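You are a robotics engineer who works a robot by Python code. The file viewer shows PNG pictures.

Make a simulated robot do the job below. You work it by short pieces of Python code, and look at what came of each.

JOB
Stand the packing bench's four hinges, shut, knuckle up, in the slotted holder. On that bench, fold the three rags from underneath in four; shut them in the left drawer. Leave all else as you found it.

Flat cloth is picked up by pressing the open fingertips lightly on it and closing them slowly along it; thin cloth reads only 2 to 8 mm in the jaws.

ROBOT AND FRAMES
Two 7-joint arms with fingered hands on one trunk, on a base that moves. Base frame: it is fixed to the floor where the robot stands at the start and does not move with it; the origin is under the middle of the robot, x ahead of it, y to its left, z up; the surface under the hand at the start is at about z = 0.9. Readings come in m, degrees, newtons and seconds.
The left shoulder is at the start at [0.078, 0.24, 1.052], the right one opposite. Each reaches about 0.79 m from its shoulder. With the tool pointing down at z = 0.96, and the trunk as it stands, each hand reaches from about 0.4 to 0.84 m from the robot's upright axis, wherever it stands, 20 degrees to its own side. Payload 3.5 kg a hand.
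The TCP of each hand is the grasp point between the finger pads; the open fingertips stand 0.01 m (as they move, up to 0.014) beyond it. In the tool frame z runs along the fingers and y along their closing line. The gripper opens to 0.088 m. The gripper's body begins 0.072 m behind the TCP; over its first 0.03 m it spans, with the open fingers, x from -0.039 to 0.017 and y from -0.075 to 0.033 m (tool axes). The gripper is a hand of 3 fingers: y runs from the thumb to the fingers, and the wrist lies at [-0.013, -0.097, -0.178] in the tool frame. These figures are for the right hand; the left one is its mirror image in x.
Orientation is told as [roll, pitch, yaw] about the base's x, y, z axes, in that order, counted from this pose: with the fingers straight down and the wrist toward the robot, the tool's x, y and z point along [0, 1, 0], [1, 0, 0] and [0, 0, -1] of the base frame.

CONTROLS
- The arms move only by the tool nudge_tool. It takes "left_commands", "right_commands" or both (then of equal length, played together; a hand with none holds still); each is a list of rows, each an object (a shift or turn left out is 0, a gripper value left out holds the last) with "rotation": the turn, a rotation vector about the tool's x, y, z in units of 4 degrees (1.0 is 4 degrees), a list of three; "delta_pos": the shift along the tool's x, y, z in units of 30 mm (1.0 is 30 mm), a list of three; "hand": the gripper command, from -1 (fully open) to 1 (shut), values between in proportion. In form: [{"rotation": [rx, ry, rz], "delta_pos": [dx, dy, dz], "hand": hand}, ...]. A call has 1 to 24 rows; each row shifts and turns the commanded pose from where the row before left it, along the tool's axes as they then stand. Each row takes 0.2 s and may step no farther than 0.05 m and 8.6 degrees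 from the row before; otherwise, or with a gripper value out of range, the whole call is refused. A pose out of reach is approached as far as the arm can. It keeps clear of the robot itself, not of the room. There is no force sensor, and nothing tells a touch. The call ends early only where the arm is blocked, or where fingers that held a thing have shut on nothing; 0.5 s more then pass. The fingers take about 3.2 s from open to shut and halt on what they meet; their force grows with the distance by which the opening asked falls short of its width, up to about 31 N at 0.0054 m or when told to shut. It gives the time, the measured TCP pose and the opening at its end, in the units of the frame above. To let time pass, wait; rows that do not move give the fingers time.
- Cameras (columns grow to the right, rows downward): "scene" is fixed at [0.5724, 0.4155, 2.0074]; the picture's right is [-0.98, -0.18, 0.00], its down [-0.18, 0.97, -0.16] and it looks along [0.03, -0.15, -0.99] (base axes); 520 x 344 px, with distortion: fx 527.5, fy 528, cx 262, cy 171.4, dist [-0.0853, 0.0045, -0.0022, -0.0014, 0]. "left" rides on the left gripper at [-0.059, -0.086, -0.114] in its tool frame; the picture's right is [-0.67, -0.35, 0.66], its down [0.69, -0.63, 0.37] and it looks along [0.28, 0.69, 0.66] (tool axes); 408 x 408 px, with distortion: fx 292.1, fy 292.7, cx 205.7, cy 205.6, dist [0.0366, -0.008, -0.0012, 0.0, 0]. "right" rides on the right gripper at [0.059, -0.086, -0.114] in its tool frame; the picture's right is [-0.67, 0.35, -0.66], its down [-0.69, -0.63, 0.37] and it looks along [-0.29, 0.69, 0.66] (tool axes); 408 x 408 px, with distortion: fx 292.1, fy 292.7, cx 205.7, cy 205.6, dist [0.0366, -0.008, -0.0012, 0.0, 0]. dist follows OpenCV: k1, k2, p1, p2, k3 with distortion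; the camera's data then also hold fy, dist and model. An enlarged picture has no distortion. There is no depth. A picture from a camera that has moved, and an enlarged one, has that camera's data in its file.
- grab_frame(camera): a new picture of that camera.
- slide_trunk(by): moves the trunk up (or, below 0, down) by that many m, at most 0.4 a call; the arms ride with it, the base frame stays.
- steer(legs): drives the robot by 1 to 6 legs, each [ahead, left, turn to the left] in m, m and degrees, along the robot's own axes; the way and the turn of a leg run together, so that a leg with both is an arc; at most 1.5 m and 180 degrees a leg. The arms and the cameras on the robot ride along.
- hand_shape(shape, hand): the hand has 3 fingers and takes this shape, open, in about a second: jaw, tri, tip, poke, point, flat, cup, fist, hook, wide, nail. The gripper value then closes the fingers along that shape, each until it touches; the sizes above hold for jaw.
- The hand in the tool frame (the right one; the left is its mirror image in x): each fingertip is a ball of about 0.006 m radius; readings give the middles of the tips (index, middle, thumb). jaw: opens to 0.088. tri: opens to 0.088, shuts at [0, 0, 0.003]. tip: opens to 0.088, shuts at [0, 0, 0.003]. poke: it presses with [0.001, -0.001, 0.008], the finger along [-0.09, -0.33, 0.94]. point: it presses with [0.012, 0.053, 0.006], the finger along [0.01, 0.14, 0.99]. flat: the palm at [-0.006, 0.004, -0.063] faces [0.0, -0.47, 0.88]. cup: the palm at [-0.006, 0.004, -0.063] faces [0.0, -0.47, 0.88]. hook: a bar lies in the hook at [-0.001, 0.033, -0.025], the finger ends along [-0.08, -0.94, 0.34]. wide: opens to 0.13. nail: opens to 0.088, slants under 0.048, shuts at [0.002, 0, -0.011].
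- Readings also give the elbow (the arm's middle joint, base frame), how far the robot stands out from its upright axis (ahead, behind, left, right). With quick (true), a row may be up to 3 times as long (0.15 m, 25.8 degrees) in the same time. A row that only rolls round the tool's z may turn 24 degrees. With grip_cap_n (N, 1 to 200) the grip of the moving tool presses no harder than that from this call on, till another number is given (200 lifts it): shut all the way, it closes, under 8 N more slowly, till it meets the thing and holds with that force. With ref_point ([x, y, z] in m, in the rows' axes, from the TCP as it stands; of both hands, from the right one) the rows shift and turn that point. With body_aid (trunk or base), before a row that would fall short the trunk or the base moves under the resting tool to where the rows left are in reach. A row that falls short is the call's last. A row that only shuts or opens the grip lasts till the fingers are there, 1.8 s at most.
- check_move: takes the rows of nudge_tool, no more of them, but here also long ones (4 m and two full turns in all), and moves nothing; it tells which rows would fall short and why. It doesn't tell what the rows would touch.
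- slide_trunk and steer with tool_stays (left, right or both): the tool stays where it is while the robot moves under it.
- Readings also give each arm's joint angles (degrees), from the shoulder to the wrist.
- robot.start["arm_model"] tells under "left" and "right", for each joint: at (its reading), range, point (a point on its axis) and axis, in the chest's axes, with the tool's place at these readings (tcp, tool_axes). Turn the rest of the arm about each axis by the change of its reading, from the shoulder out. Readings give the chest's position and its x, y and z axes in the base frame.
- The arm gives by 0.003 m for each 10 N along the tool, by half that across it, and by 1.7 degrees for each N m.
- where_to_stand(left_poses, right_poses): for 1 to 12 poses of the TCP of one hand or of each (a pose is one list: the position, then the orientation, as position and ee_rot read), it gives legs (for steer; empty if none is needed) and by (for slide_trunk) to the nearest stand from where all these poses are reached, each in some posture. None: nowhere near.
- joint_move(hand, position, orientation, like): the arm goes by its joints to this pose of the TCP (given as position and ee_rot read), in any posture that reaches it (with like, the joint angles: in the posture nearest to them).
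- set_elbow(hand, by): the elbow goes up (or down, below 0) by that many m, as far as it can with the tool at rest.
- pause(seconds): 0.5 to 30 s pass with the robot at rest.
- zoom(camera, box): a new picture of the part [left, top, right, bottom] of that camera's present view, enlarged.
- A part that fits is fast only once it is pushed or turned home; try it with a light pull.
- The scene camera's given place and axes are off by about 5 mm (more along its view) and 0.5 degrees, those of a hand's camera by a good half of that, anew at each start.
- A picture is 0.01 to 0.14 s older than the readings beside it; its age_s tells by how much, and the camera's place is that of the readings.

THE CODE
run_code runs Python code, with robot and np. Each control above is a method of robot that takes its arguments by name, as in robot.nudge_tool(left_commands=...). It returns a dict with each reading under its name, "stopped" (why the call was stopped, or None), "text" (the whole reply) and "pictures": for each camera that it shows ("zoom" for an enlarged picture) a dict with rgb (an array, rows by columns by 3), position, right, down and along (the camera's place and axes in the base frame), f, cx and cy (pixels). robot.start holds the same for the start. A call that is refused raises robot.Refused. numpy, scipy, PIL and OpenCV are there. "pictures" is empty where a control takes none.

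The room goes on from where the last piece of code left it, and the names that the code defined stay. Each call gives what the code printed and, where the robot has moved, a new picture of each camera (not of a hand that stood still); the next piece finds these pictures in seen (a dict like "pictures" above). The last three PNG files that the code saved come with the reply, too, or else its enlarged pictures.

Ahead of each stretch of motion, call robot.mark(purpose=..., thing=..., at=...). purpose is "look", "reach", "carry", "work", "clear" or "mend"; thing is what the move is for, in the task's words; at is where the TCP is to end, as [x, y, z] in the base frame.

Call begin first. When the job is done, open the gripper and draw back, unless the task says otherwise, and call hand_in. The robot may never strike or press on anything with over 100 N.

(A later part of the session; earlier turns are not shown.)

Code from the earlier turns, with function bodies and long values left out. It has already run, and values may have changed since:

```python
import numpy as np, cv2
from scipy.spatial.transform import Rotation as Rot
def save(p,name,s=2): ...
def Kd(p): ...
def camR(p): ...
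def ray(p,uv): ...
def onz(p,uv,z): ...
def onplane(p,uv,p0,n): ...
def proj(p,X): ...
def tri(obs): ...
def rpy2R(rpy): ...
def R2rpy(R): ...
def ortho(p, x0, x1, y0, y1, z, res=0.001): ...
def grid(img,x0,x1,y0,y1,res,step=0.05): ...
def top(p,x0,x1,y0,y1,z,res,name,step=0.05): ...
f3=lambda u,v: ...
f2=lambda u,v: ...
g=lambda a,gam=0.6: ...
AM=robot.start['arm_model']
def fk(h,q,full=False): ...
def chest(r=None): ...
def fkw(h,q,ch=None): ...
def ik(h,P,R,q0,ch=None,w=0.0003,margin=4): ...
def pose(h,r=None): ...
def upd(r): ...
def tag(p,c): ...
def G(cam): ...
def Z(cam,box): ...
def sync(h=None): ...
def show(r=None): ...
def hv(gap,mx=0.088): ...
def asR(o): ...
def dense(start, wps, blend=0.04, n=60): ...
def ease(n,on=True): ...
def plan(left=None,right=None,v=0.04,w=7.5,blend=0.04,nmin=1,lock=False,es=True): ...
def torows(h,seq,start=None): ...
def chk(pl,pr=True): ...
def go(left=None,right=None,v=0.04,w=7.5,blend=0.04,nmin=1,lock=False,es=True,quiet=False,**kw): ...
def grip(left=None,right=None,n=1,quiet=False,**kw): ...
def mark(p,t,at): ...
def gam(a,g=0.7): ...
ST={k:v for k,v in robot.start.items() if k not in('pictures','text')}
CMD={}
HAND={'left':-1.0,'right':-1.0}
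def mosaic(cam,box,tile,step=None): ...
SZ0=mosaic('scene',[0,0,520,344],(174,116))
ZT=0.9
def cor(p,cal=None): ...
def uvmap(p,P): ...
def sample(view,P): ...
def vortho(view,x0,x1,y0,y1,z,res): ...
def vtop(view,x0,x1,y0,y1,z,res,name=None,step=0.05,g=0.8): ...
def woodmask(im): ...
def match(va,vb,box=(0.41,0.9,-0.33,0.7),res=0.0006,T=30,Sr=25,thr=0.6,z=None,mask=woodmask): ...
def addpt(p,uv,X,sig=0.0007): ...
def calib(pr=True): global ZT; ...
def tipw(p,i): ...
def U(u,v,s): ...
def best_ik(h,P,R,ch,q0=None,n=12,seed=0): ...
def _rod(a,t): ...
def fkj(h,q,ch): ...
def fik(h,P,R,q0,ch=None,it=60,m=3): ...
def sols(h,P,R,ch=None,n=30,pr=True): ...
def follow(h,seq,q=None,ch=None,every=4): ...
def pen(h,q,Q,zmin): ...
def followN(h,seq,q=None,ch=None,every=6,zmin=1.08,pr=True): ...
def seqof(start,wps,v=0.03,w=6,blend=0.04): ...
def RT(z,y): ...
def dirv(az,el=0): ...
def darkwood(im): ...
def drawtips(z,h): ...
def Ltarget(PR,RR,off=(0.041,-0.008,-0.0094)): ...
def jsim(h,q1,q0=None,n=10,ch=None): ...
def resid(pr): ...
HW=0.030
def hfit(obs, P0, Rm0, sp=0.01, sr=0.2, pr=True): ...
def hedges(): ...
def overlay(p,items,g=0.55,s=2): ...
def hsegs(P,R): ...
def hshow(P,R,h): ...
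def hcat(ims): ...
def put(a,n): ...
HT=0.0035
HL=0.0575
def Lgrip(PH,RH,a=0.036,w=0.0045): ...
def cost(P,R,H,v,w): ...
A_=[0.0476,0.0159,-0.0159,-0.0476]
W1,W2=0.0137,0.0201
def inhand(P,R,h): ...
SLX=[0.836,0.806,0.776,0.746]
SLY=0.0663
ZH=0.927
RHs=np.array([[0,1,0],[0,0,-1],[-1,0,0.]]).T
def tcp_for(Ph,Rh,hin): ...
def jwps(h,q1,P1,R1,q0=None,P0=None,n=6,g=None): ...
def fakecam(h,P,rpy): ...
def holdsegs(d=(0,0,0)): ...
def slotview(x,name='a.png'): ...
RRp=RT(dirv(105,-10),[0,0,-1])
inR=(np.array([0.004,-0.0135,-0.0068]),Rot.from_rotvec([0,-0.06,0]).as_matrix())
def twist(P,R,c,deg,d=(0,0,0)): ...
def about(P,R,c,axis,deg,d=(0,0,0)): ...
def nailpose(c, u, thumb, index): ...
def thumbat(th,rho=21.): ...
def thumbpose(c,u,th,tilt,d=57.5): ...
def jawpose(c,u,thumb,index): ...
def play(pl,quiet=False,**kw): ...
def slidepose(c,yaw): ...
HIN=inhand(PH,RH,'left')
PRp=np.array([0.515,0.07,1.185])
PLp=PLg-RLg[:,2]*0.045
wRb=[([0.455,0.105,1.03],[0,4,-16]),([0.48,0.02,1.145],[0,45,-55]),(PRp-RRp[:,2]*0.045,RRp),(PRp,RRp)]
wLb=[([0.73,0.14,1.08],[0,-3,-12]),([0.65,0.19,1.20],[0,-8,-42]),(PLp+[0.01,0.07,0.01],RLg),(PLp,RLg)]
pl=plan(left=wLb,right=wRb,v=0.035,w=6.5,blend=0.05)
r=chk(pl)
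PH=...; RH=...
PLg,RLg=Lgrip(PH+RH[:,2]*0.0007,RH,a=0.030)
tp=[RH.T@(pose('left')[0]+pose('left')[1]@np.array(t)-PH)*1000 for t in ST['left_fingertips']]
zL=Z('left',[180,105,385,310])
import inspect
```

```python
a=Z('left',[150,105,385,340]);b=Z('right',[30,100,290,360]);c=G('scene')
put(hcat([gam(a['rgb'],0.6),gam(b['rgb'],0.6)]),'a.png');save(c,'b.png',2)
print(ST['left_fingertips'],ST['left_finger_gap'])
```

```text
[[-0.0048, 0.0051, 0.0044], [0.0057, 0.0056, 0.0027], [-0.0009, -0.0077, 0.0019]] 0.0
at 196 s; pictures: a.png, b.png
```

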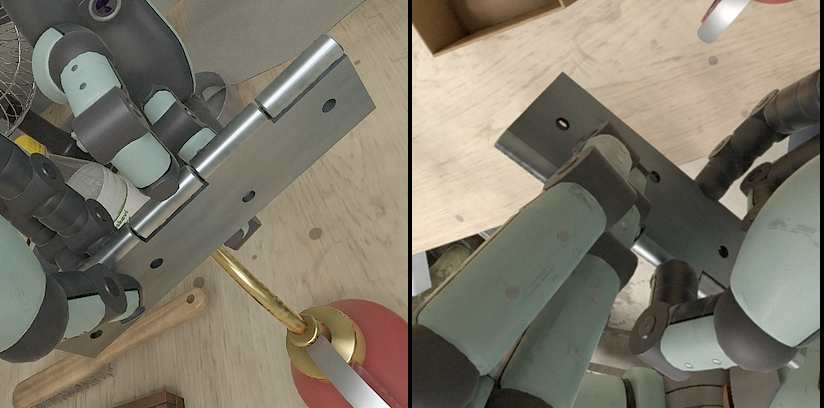

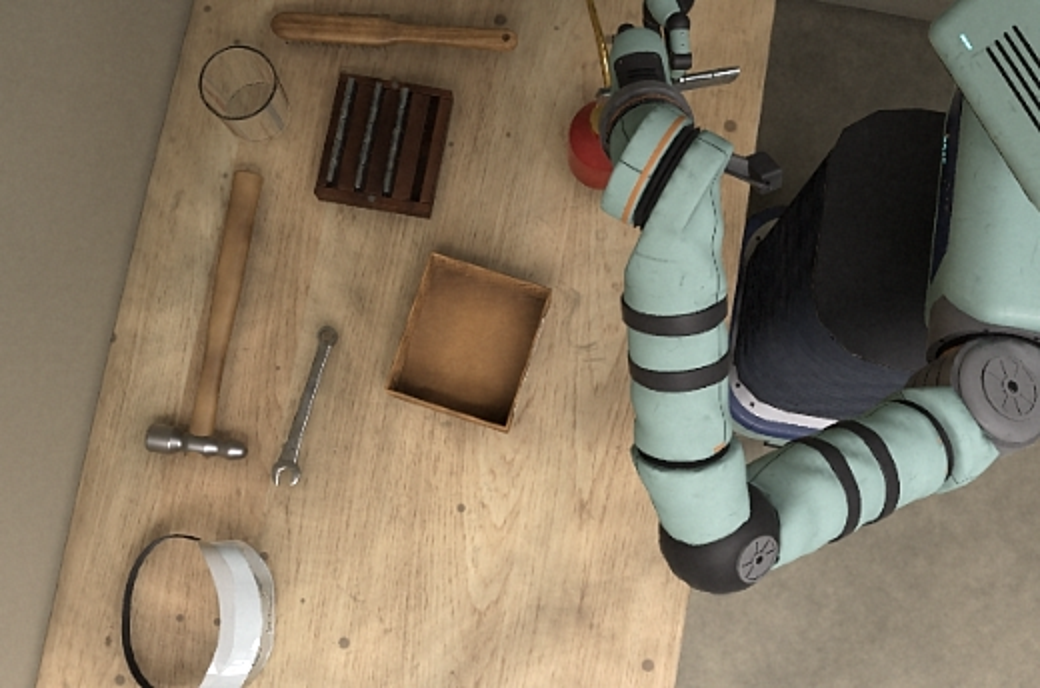

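```python
PL,RL=CMD['left'];PR,RR=CMD['right']
Pi,Ri=tcp_for(np.array([SLX[3],SLY,ZH+HW+0.018]),RHs,(np.array([-0.030,0.001,-0.004]),Rot.from_rotvec([-0.03,0.03,-0.05]).as_matrix()@np.array([[1,0,0],[0,0,1],[0,-1,0.]]).T))
print(Pi,R2rpy(Ri))
mark('clear','hinge',PR-RR[:,2]*0.055)
grip(right=hv(0.045));sync()
PL,RL=CMD['left'];PR,RR=CMD['right']
pl=plan(left=[(PL+[0.01,0.04,0],RL),([0.68,0.15,1.12],[0,-5,-30]),(Pi+[0,0,0.05],Ri),(Pi,Ri)],right=[(PR-RR[:,2]*0.055,RR),([0.485,0.01,1.14],[0,45,-55]),([0.45,-0.1,1.10],[0,0,0])],v=0.03)
r=chk(pl)
a=Z('left',[150,105,385,340]);b=Z('right',[30,100,290,360])
put(hcat([gam(a['rgb'],0.6),gam(b['rgb'],0.6)]),'a.png')
```

```text
[0.74636422 0.09618252 0.97011098] [-1.76162831  1.6749239  -2.89097136]
t 197.2 stopped: None base [0.0781, 0.0299, 0.1] trunk [-0.141, 0.313]
  left [0.5486, 0.0751, 1.1938] [-0.3, -9.9, -72.0] gap 0.0 jaw q [117.9, 61.7, -48.8, 94.8, 144.3, -90.3, 27.0] elb [0.422, 0.413, 1.19] | off mm [ 0.2 -0.  -1.2] deg 0.2
  right [0.5151, 0.069, 1.1854] [1.4, 80.0, -73.8] gap 0.0444 nail q [112.8, 52.6, -47.2, 94.5, -80.2, 97.6, -54.7] elb [0.453, -0.316, 1.162] | off mm [ 0.1 -1.   0.4] deg 0.3
every row is in reach
left fingertips at the last pose, as now bent (base frame): [[0.749, 0.09, 0.967], [0.754, 0.102, 0.967], [0.739, 0.101, 0.968]]
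right fingertips at the last pose, as now bent (base frame): [[0.479, -0.1, 1.111], [0.447, -0.107, 1.141], [0.421, -0.1, 1.111]]
at 197 s; pictures: scene, right, a.png
```

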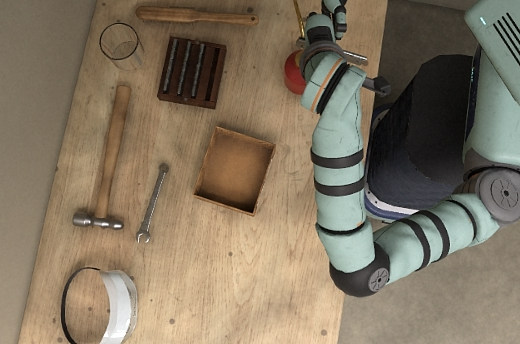

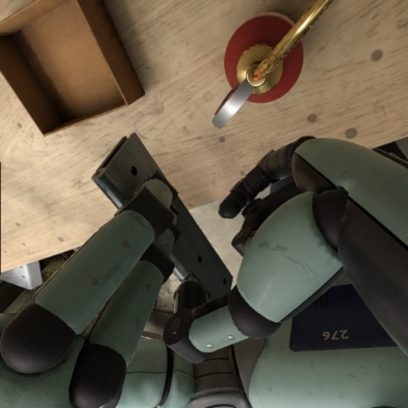

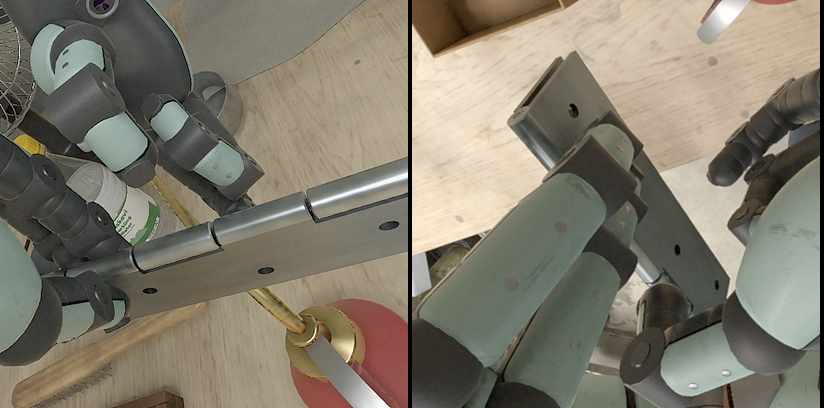

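```python
print(ST['left_fingertips'],ST['left_finger_gap'])
gL=G('left');gR=G('right');zS=Z('scene',[280,0,400,80])
zL=Z('left',[200,130,408,338]);zR=Z('right',[70,115,270,315])
save(gam(zL['rgb'],0.6),'a.png',2.5);save(gam(zR['rgb'],0.6),'b.png',2.5);put(hcat([gam(gL['rgb'],0.6),zS['rgb']]),'c.png')
print(A_,W1,W2,HIN)
```

```text
[[-0.0044, 0.0029, 0.0035], [0.0075, 0.0079, 0.003], [0.0046, -0.0077, 0.0017]] 0.0
[0.0476, 0.0159, -0.0159, -0.0476] 0.0137 0.0201 (array([-3.11335673e-02, -6.99929181e-05, -4.25307222e-03]), array([[ 0.9988915 ,  0.00846596, -0.04630448],
       [-0.04664375,  0.04562084, -0.99786928],
       [-0.00633547,  0.99892295,  0.04596516]]))
at 197 s; pictures: a.png, b.png, c.png
```

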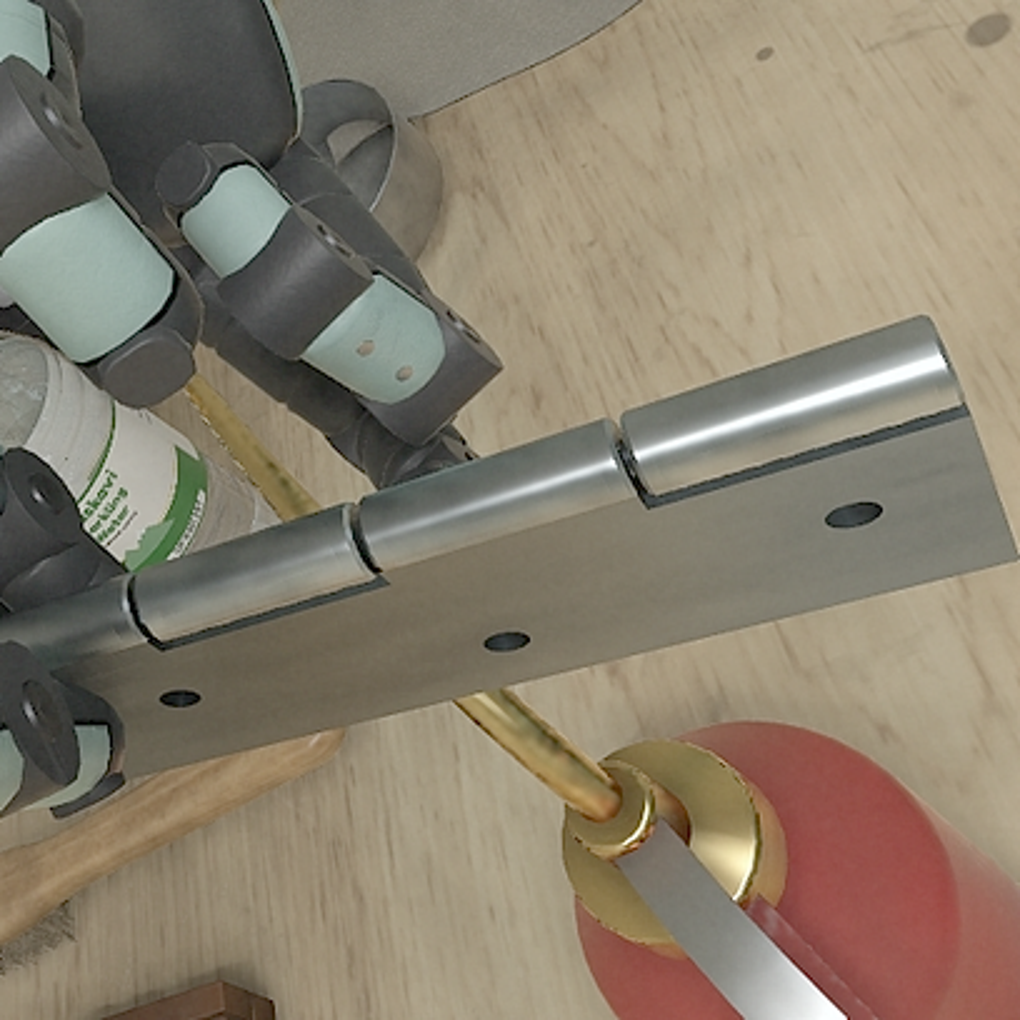

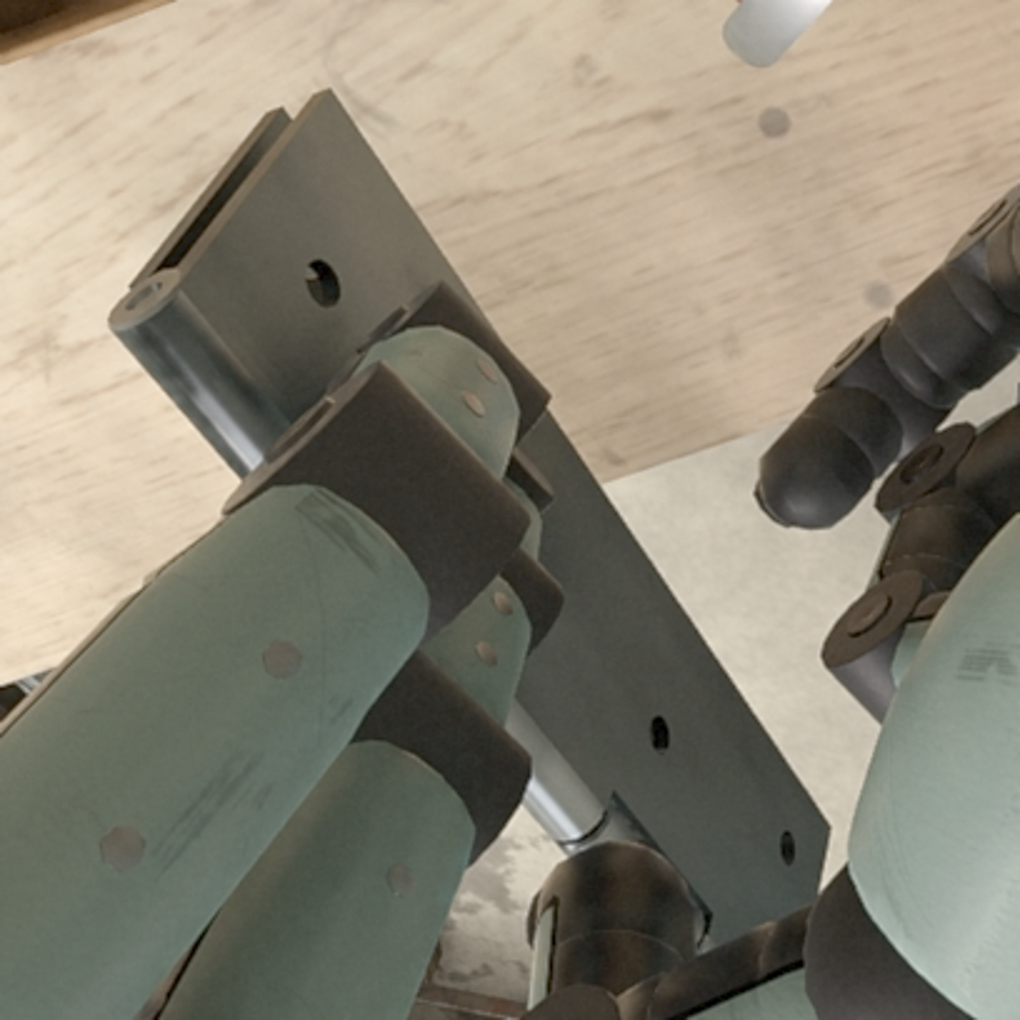

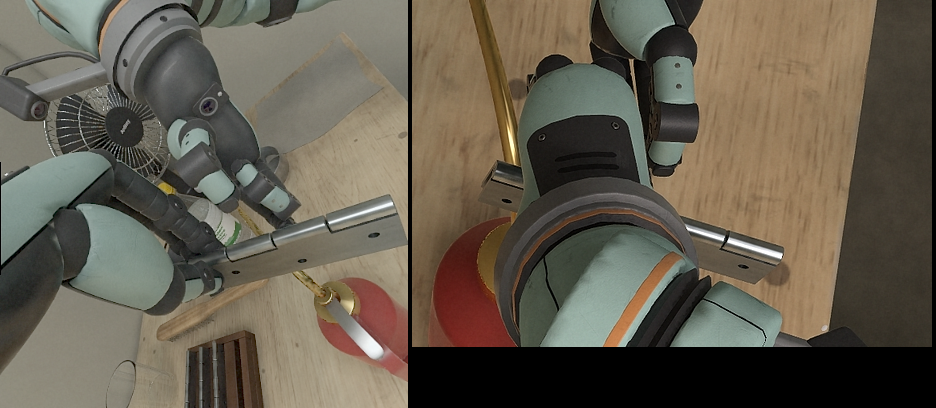

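```python
PL,RL=pose('left')
R0h=RL@Rot.from_euler('z',23,degrees=True).as_matrix()@HIN[1];P0h=PL+RL@Rot.from_euler('z',23,degrees=True).as_matrix()@HIN[0]
obs=[(zL,U(1017,559,2.5),[-HL,HW,HT]),(zL,U(853,514,2.5),[A_[3],W1,HT]),(zL,U(506,642,2.5),[A_[2],W2,HT]),(zL,U(180,698,2.5),[A_[1],W1,HT]),
 (zR,U(331,89,2.5),[HL,HW,-HT]),(zR,U(830,826,2.5),[-HL,HW,-HT])]
PH,RH=hfit(obs,P0h,R0h,sr=0.5);hshow(PH,RH,'left')
put(hcat([overlay(zL,[(hsegs(PH,RH),(255,0,0))]),overlay(zR,[(hsegs(PH,RH),(255,0,0))])]),'a.png')
```

```text
res mm [-0.1, -0.5, 0.2, 0.4, 0.1, -0.4, 0.4, -0.3, -0.4, -0.3, -0.6, -0.1]
hinge [0.5209 0.08   1.195 ] axis [ 0.985 -0.077  0.154] w [ 0.142 -0.146 -0.979] | in left [-24.8 -12.9  -3.3] axis [ 0.913  0.399 -0.092] w [0.095 0.011 0.995]
at 197 s; pictures: a.png
```

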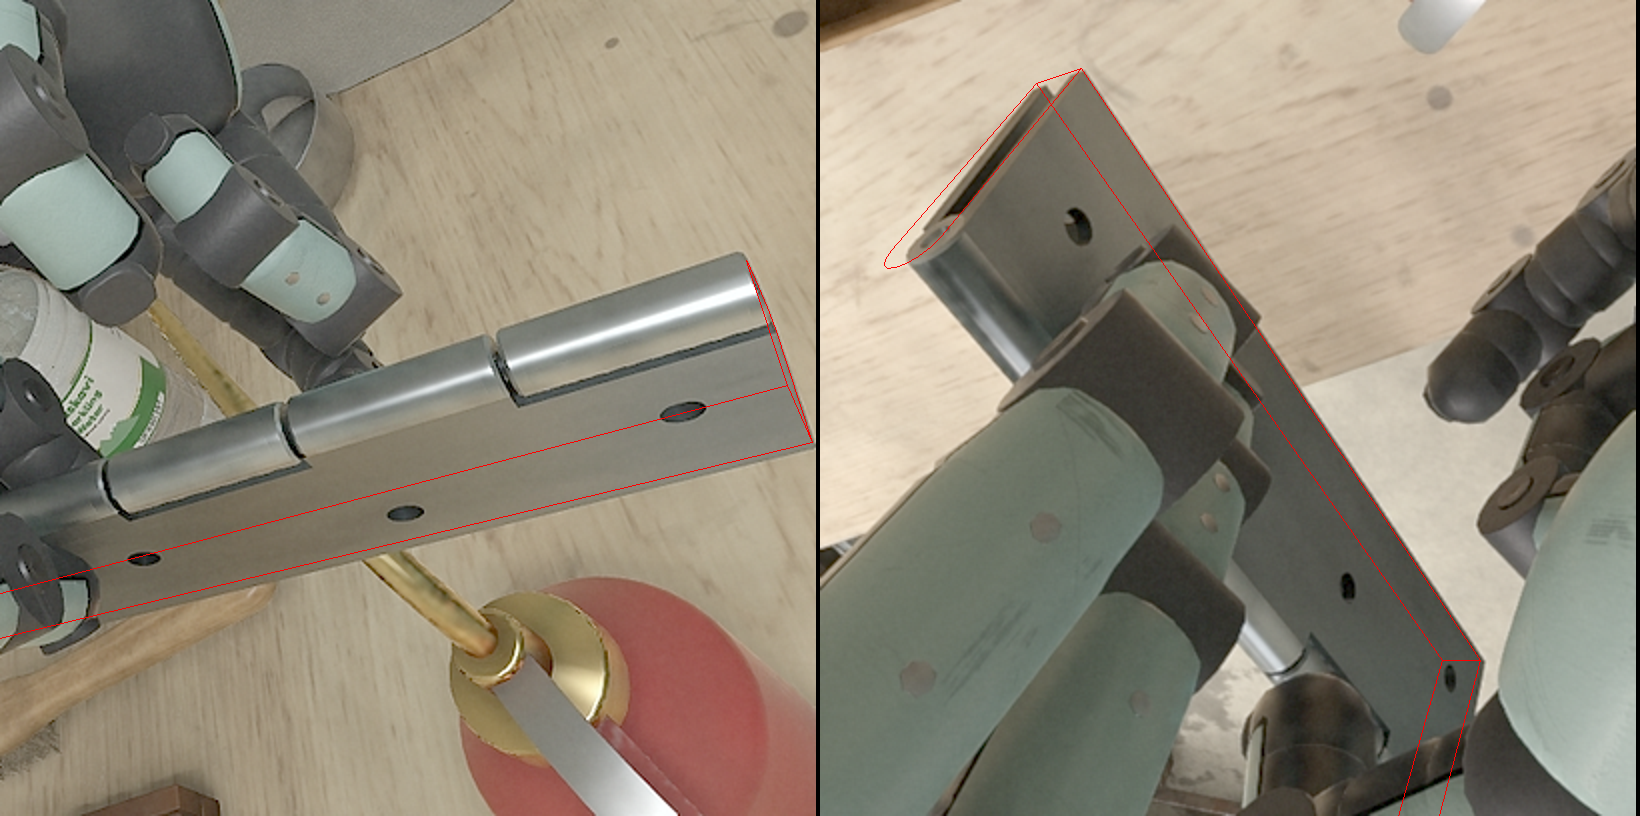

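```python
obs2=obs+[(zR,U(147,296,2.5),[HL,0,0]),(zR,U(322,282,2.5),[A_[0],W2,-HT])]
for o in (obs2,obs2[:-1]):
    PH,RH=hfit(o,P0h,R0h,sr=0.5);hshow(PH,RH,'left')
put(hcat([overlay(zL,[(hsegs(PH,RH),(255,0,0))]),overlay(zR,[(hsegs(PH,RH),(255,0,0))])]),'a.png')
hin=inhand(PH,RH,'left')
Pi,Ri=tcp_for(np.array([SLX[3],SLY,ZH+HW+0.018]),RHs,hin);print(Pi,R2rpy(Ri))
tips=np.array(ST['left_fingertips']);print(((tips-hin[0])@hin[1]*1000).round(1))
```

```text
res mm [0.4, -0.2, 0.5, -0.2, 0.3, -0.6, 0.4, -0.8, -1.0, 0.4, -1.0, 0.0, -1.5, 1.3, 1.6, -3.0]
hinge [0.5203 0.0791 1.1954] axis [ 0.984 -0.075  0.159] w [ 0.152 -0.092 -0.984] | in left [-25.7 -12.1  -3.6] axis [ 0.913  0.397 -0.097] w [ 0.121 -0.037  0.992]
res mm [0.2, -0.2, 0.1, -0.1, 0.2, -0.5, 0.7, -0.6, -0.1, -0.6, -0.8, -0.2, -0.8, -0.1]
hinge [0.5209 0.0787 1.1946] axis [ 0.986 -0.078  0.148] w [ 0.141 -0.088 -0.986] | in left [-25.3 -11.7  -2.7] axis [ 0.913  0.398 -0.085] w [ 0.112 -0.044  0.993]
[0.74701584 0.09378856 0.96996515] [-6.42564814 -2.54832431 23.49616253]
[[24.3  7.9 -5.7]
 [37.2  8.5 -5.6]
 [28.5  7.6  7.7]]
at 197 s; pictures: a.png
```

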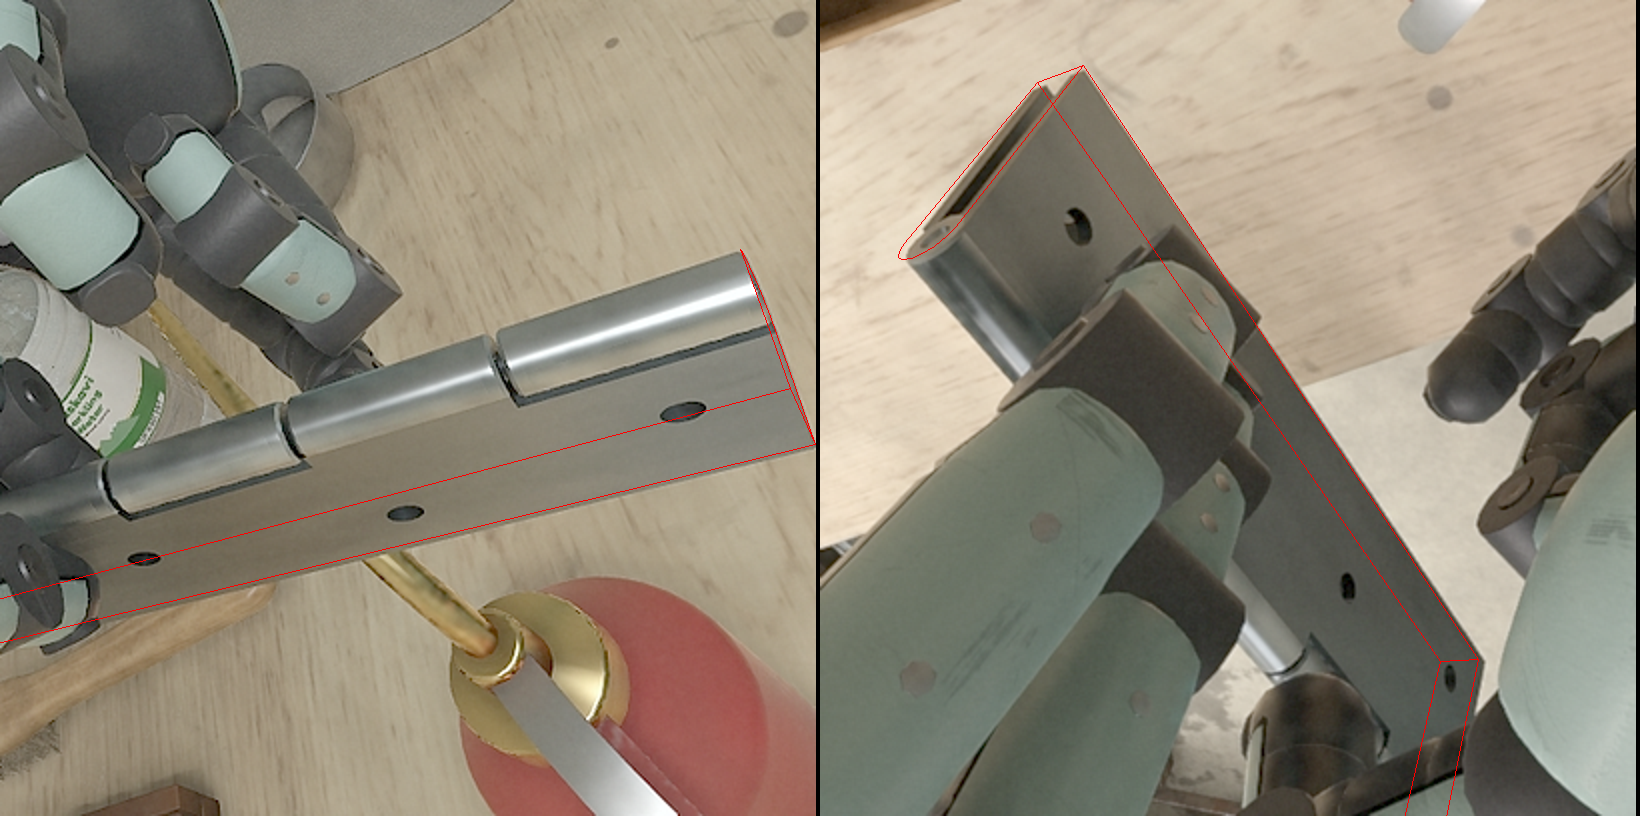

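```python
PL,RL=CMD['left'];PR,RR=CMD['right']
pl=plan(left=[(PL+[0.012,0.04,0],RL),([0.68,0.15,1.12],[-3,-6,-18]),(Pi+[0,0,0.05],Ri),(Pi,Ri)],right=[(PR-RR[:,2]*0.055,RR),([0.485,0.0,1.14],[0,45,-55]),([0.45,-0.1,1.10],[0,0,0])],v=0.03,w=6)
r=chk(pl);print(len(pl['left']))
followN('left',pl['left']+[(Pi-[0,0,0.03],Ri,0)]);
pl2=plan(left=[(PL+[0.012,0.04,0],RL),([0.68,0.15,1.12],[-3,-6,-18]),(Pi+[0,0,0.05],Ri),(Pi-[0,0,0.035],Ri)],v=0.03,w=6);r=chk(pl2)
```

```text
every row is in reach
left fingertips at the last pose, as now bent (base frame): [[0.751, 0.09, 0.968], [0.751, 0.103, 0.966], [0.738, 0.095, 0.967]]
right fingertips at the last pose, as now bent (base frame): [[0.479, -0.1, 1.111], [0.447, -0.107, 1.141], [0.421, -0.1, 1.111]]
22
    5 [ 106.   62.  -38.   95.  128. -100.   45.] err 0.0 elb [0.43 0.43 1.14] wr [0.54 0.23 1.32]
    11 [111.  61. -56.  93. 109. -97.  73.] err 0.0 elb [0.43 0.42 1.16] wr [0.58 0.2  1.28]
    17 [ 114.   46.  -71.   82.   98. -103.  111.] err 0.0 elb [0.47 0.34 1.15] wr [0.62 0.1  1.21]
    22 [108.  41. -77.  81.  89. -99. 122.] err 0.0 elb [0.48 0.32 1.11] wr [0.64 0.08 1.11]
every row is in reach
left fingertips at the last pose, as now bent (base frame): [[0.751, 0.089, 0.933], [0.751, 0.102, 0.932], [0.738, 0.094, 0.932]]
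at 197 s; pictures: scene
```

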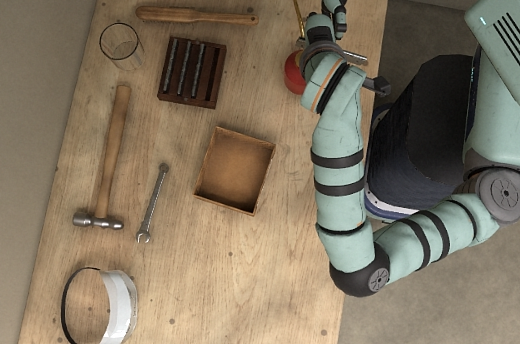

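```python
mark('carry','hinge',Pi)
play(pl)
zL=Z('left',[200,130,408,338]);save(gam(zL['rgb'],0.5),'a.png',2.5)
PH,RH=pose('left')[0]+pose('left')[1]@hin[0],pose('left')[1]@hin[1]
put(overlay(zL,[(hsegs(PH,RH),(255,0,0))],s=2.5),'b.png');print(ST['left_fingertips'])
```

```text
t 202.8 stopped: None base [0.0781, 0.0299, 0.1] trunk [-0.141, 0.313]
  left [0.7464, 0.0934, 0.9698] [-6.4, -2.3, 23.5] gap 0.0051 jaw q [117.4, 42.0, -87.0, 80.2, 96.8, -93.4, 120.6] elb [0.472, 0.32, 1.157] | off mm [-0.6 -0.4 -0.2] deg 0.2
  right [0.4499, -0.1006, 1.1001] [0.1, 0.0, -0.1] gap 0.0444 nail q [137.9, 78.0, -68.1, 136.0, -114.8, 114.7, -127.6] elb [0.341, -0.398, 1.244] | off mm [-0.1 -0.6  0.1] deg 0.1
[[-0.0043, -0.0027, -0.0011], [0.0084, -0.0079, -0.0052], [0.0025, 0.0087, -0.0063]]
at 203 s; pictures: scene, right, left, a.png, b.png
```

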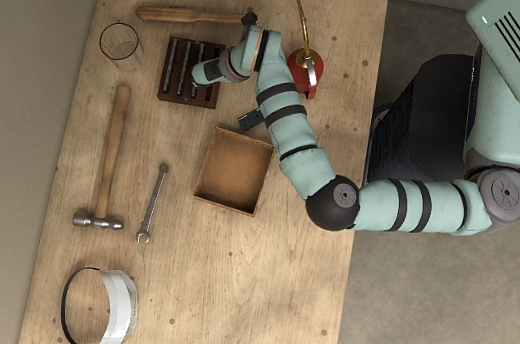

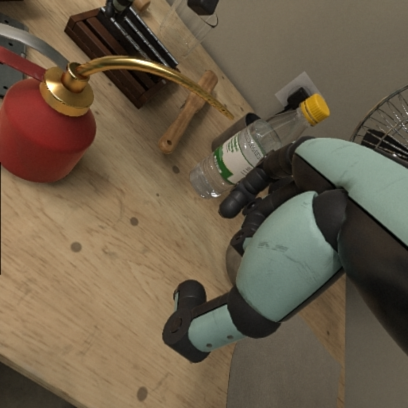

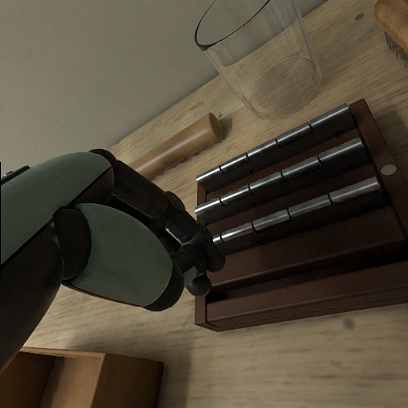

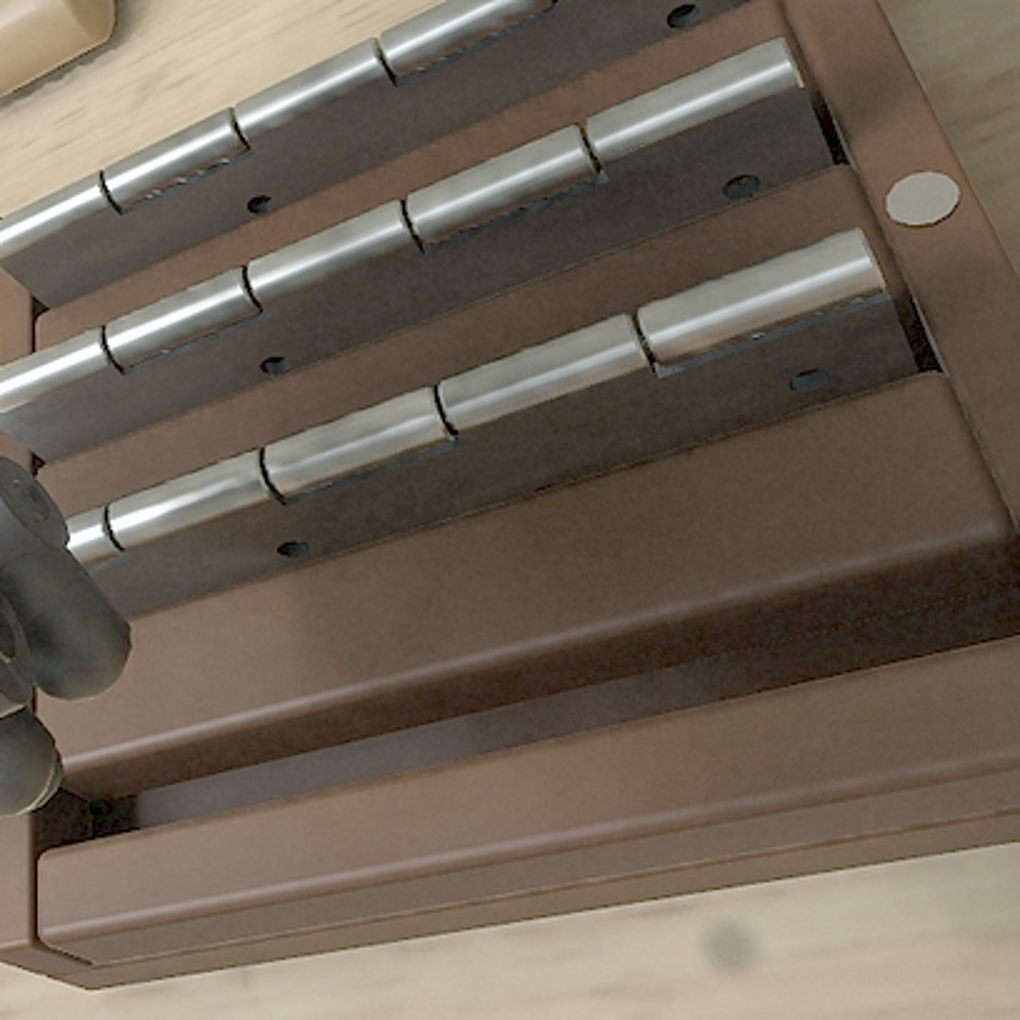

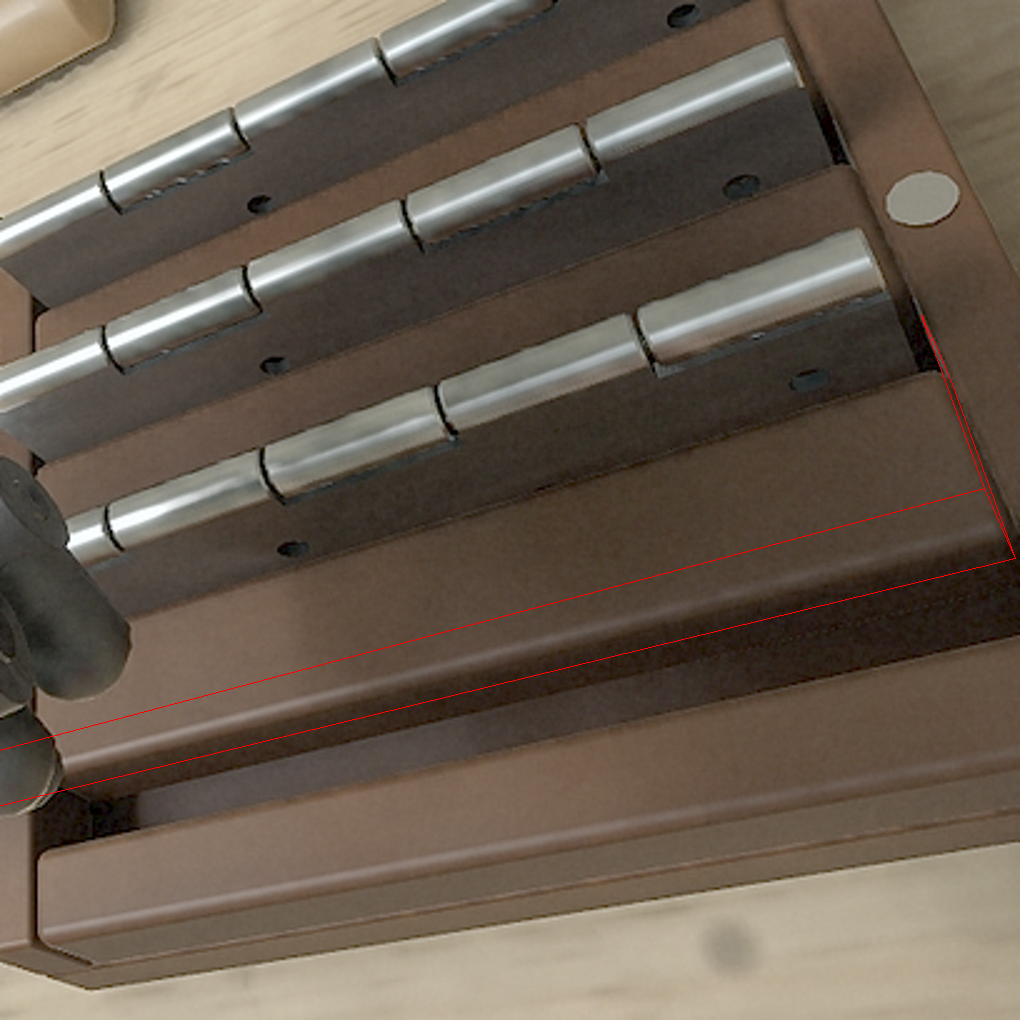

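```python
zs1=Z('scene',[215,80,305,170]);zr1=Z('right',[0,20,110,130]);s=G('scene')
put(hcat([cv2.resize(gam(zs1['rgb'],0.7),None,fx=2,fy=2),cv2.resize(gam(zr1['rgb'],0.6),None,fx=2,fy=2)]),'a.png')
SM=mosaic('scene',[140,20,350,230],(105,70))
a=vtop(SM,0.48,0.88,-0.05,0.38,ZT,0.0005);b=vtop(SZ0,0.48,0.88,-0.05,0.38,ZT,0.0005)
put(hcat([a,b]),'b.png')
```

```text
at 203 s; pictures: a.png, b.png
```

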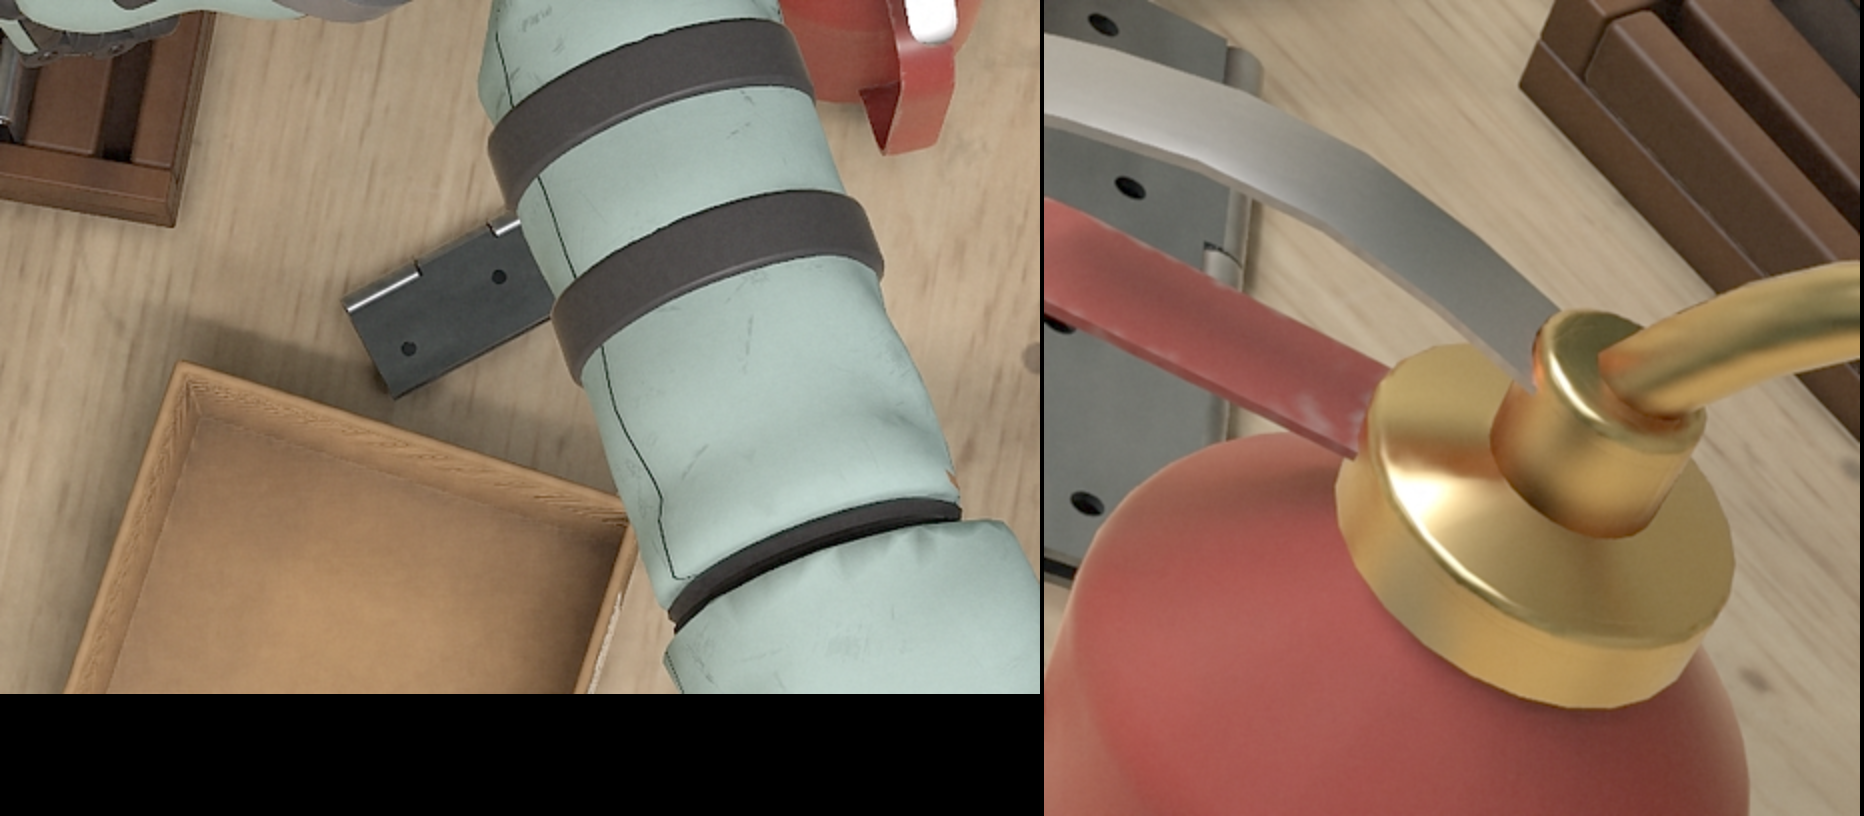

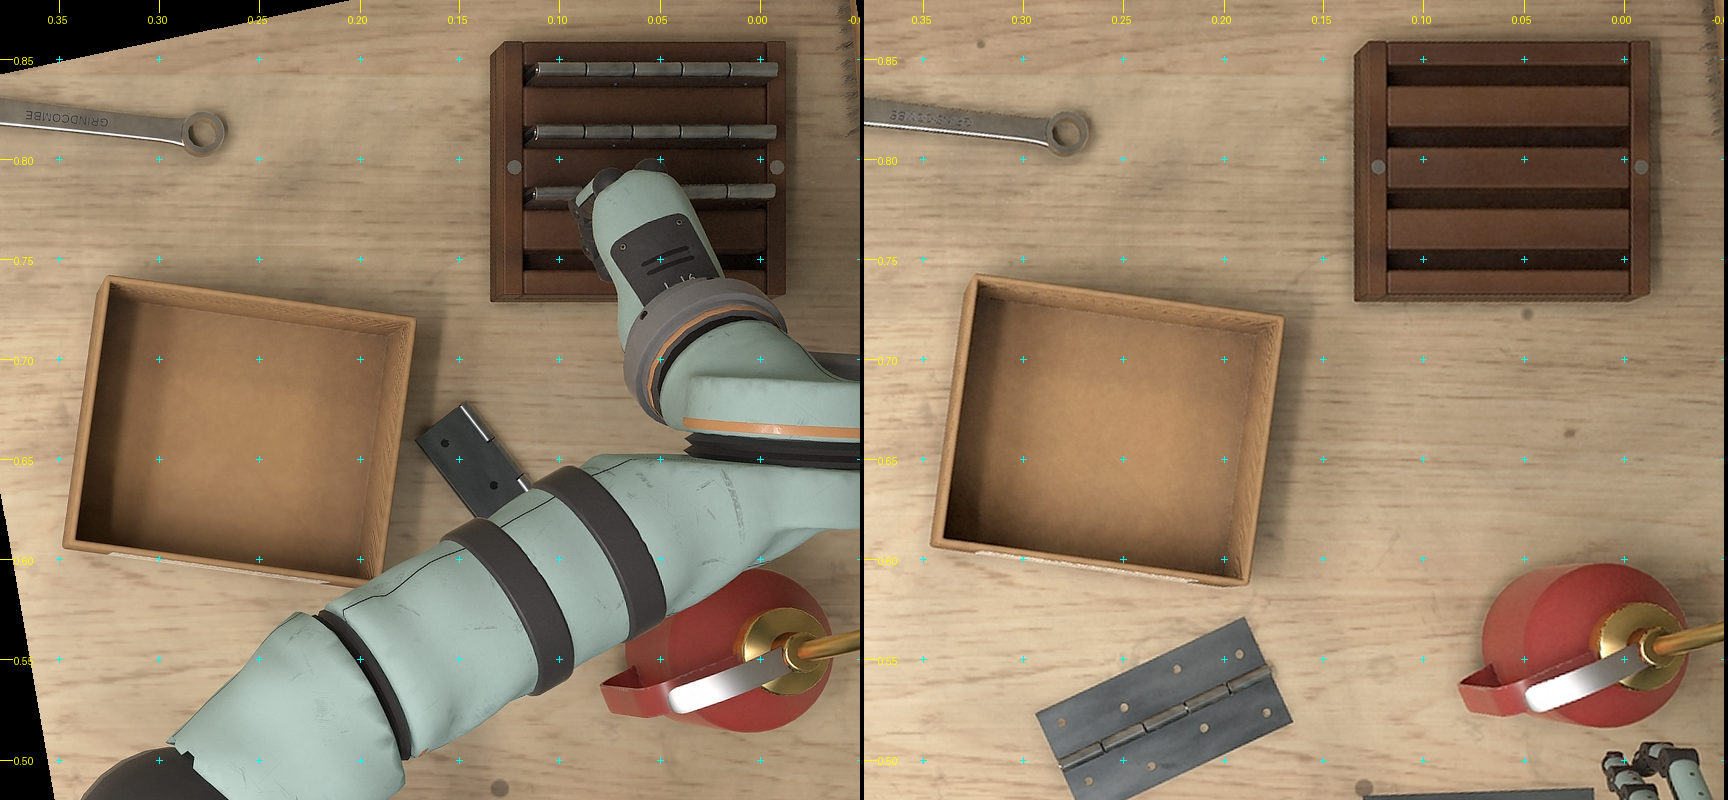

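```python
pk=onz(cor(zs1),U(343,300,2),ZT+0.005);pf=onz(cor(zs1),U(393,397,2),ZT+0.0065);h1=onz(cor(zs1),U(408,348,2),ZT+0.007);h2=onz(cor(zs1),U(499,276,2),ZT+0.007)
print(pk,pf,h1,h2)
rr=[onz(cor(zr1),U(u-1044,v,2),ZT+0.007) for u,v in[(1103,24),(1130,187),(1088,504)]];print(np.round(rr,4))
d=(h1-rr[2]);print(np.degrees(np.arctan2(d[1],d[0])),np.linalg.norm(d))
for h in AM: print(h,AM[h]['range'])
print(chest())
```

```text
[0.67857679 0.14850312 0.90563404] [0.65990717 0.17353527 0.90713404] [0.65825459 0.15930378 0.90763404] [0.63706564 0.13484588 0.90763404]
[[0.6587 0.1597 0.9076]
 [0.6376 0.1354 0.9076]
 [0.5876 0.0962 0.9076]]
41.77467067744259 0.09479076175372181
left [[-66.0, 170.0], [-23.0, 147.0], [-147.0, 147.0], [2.0, 144.0], [-164.0, 164.0], [-164.0, 164.0], [-172.0, 172.0]]
right [[-66.0, 170.0], [-23.0, 147.0], [-147.0, 147.0], [2.0, 144.0], [-164.0, 164.0], [-164.0, 164.0], [-172.0, 172.0]]
(array([0.1302, 0.0304, 1.0568]), array([[ 9.657e-01, -1.900e-03,  2.598e-01],
       [ 2.000e-03,  1.000e+00,  0.000e+00],
       [-2.598e-01,  5.000e-04,  9.657e-01]]))
at 203 s; pictures: none, as the robot has not moved
```

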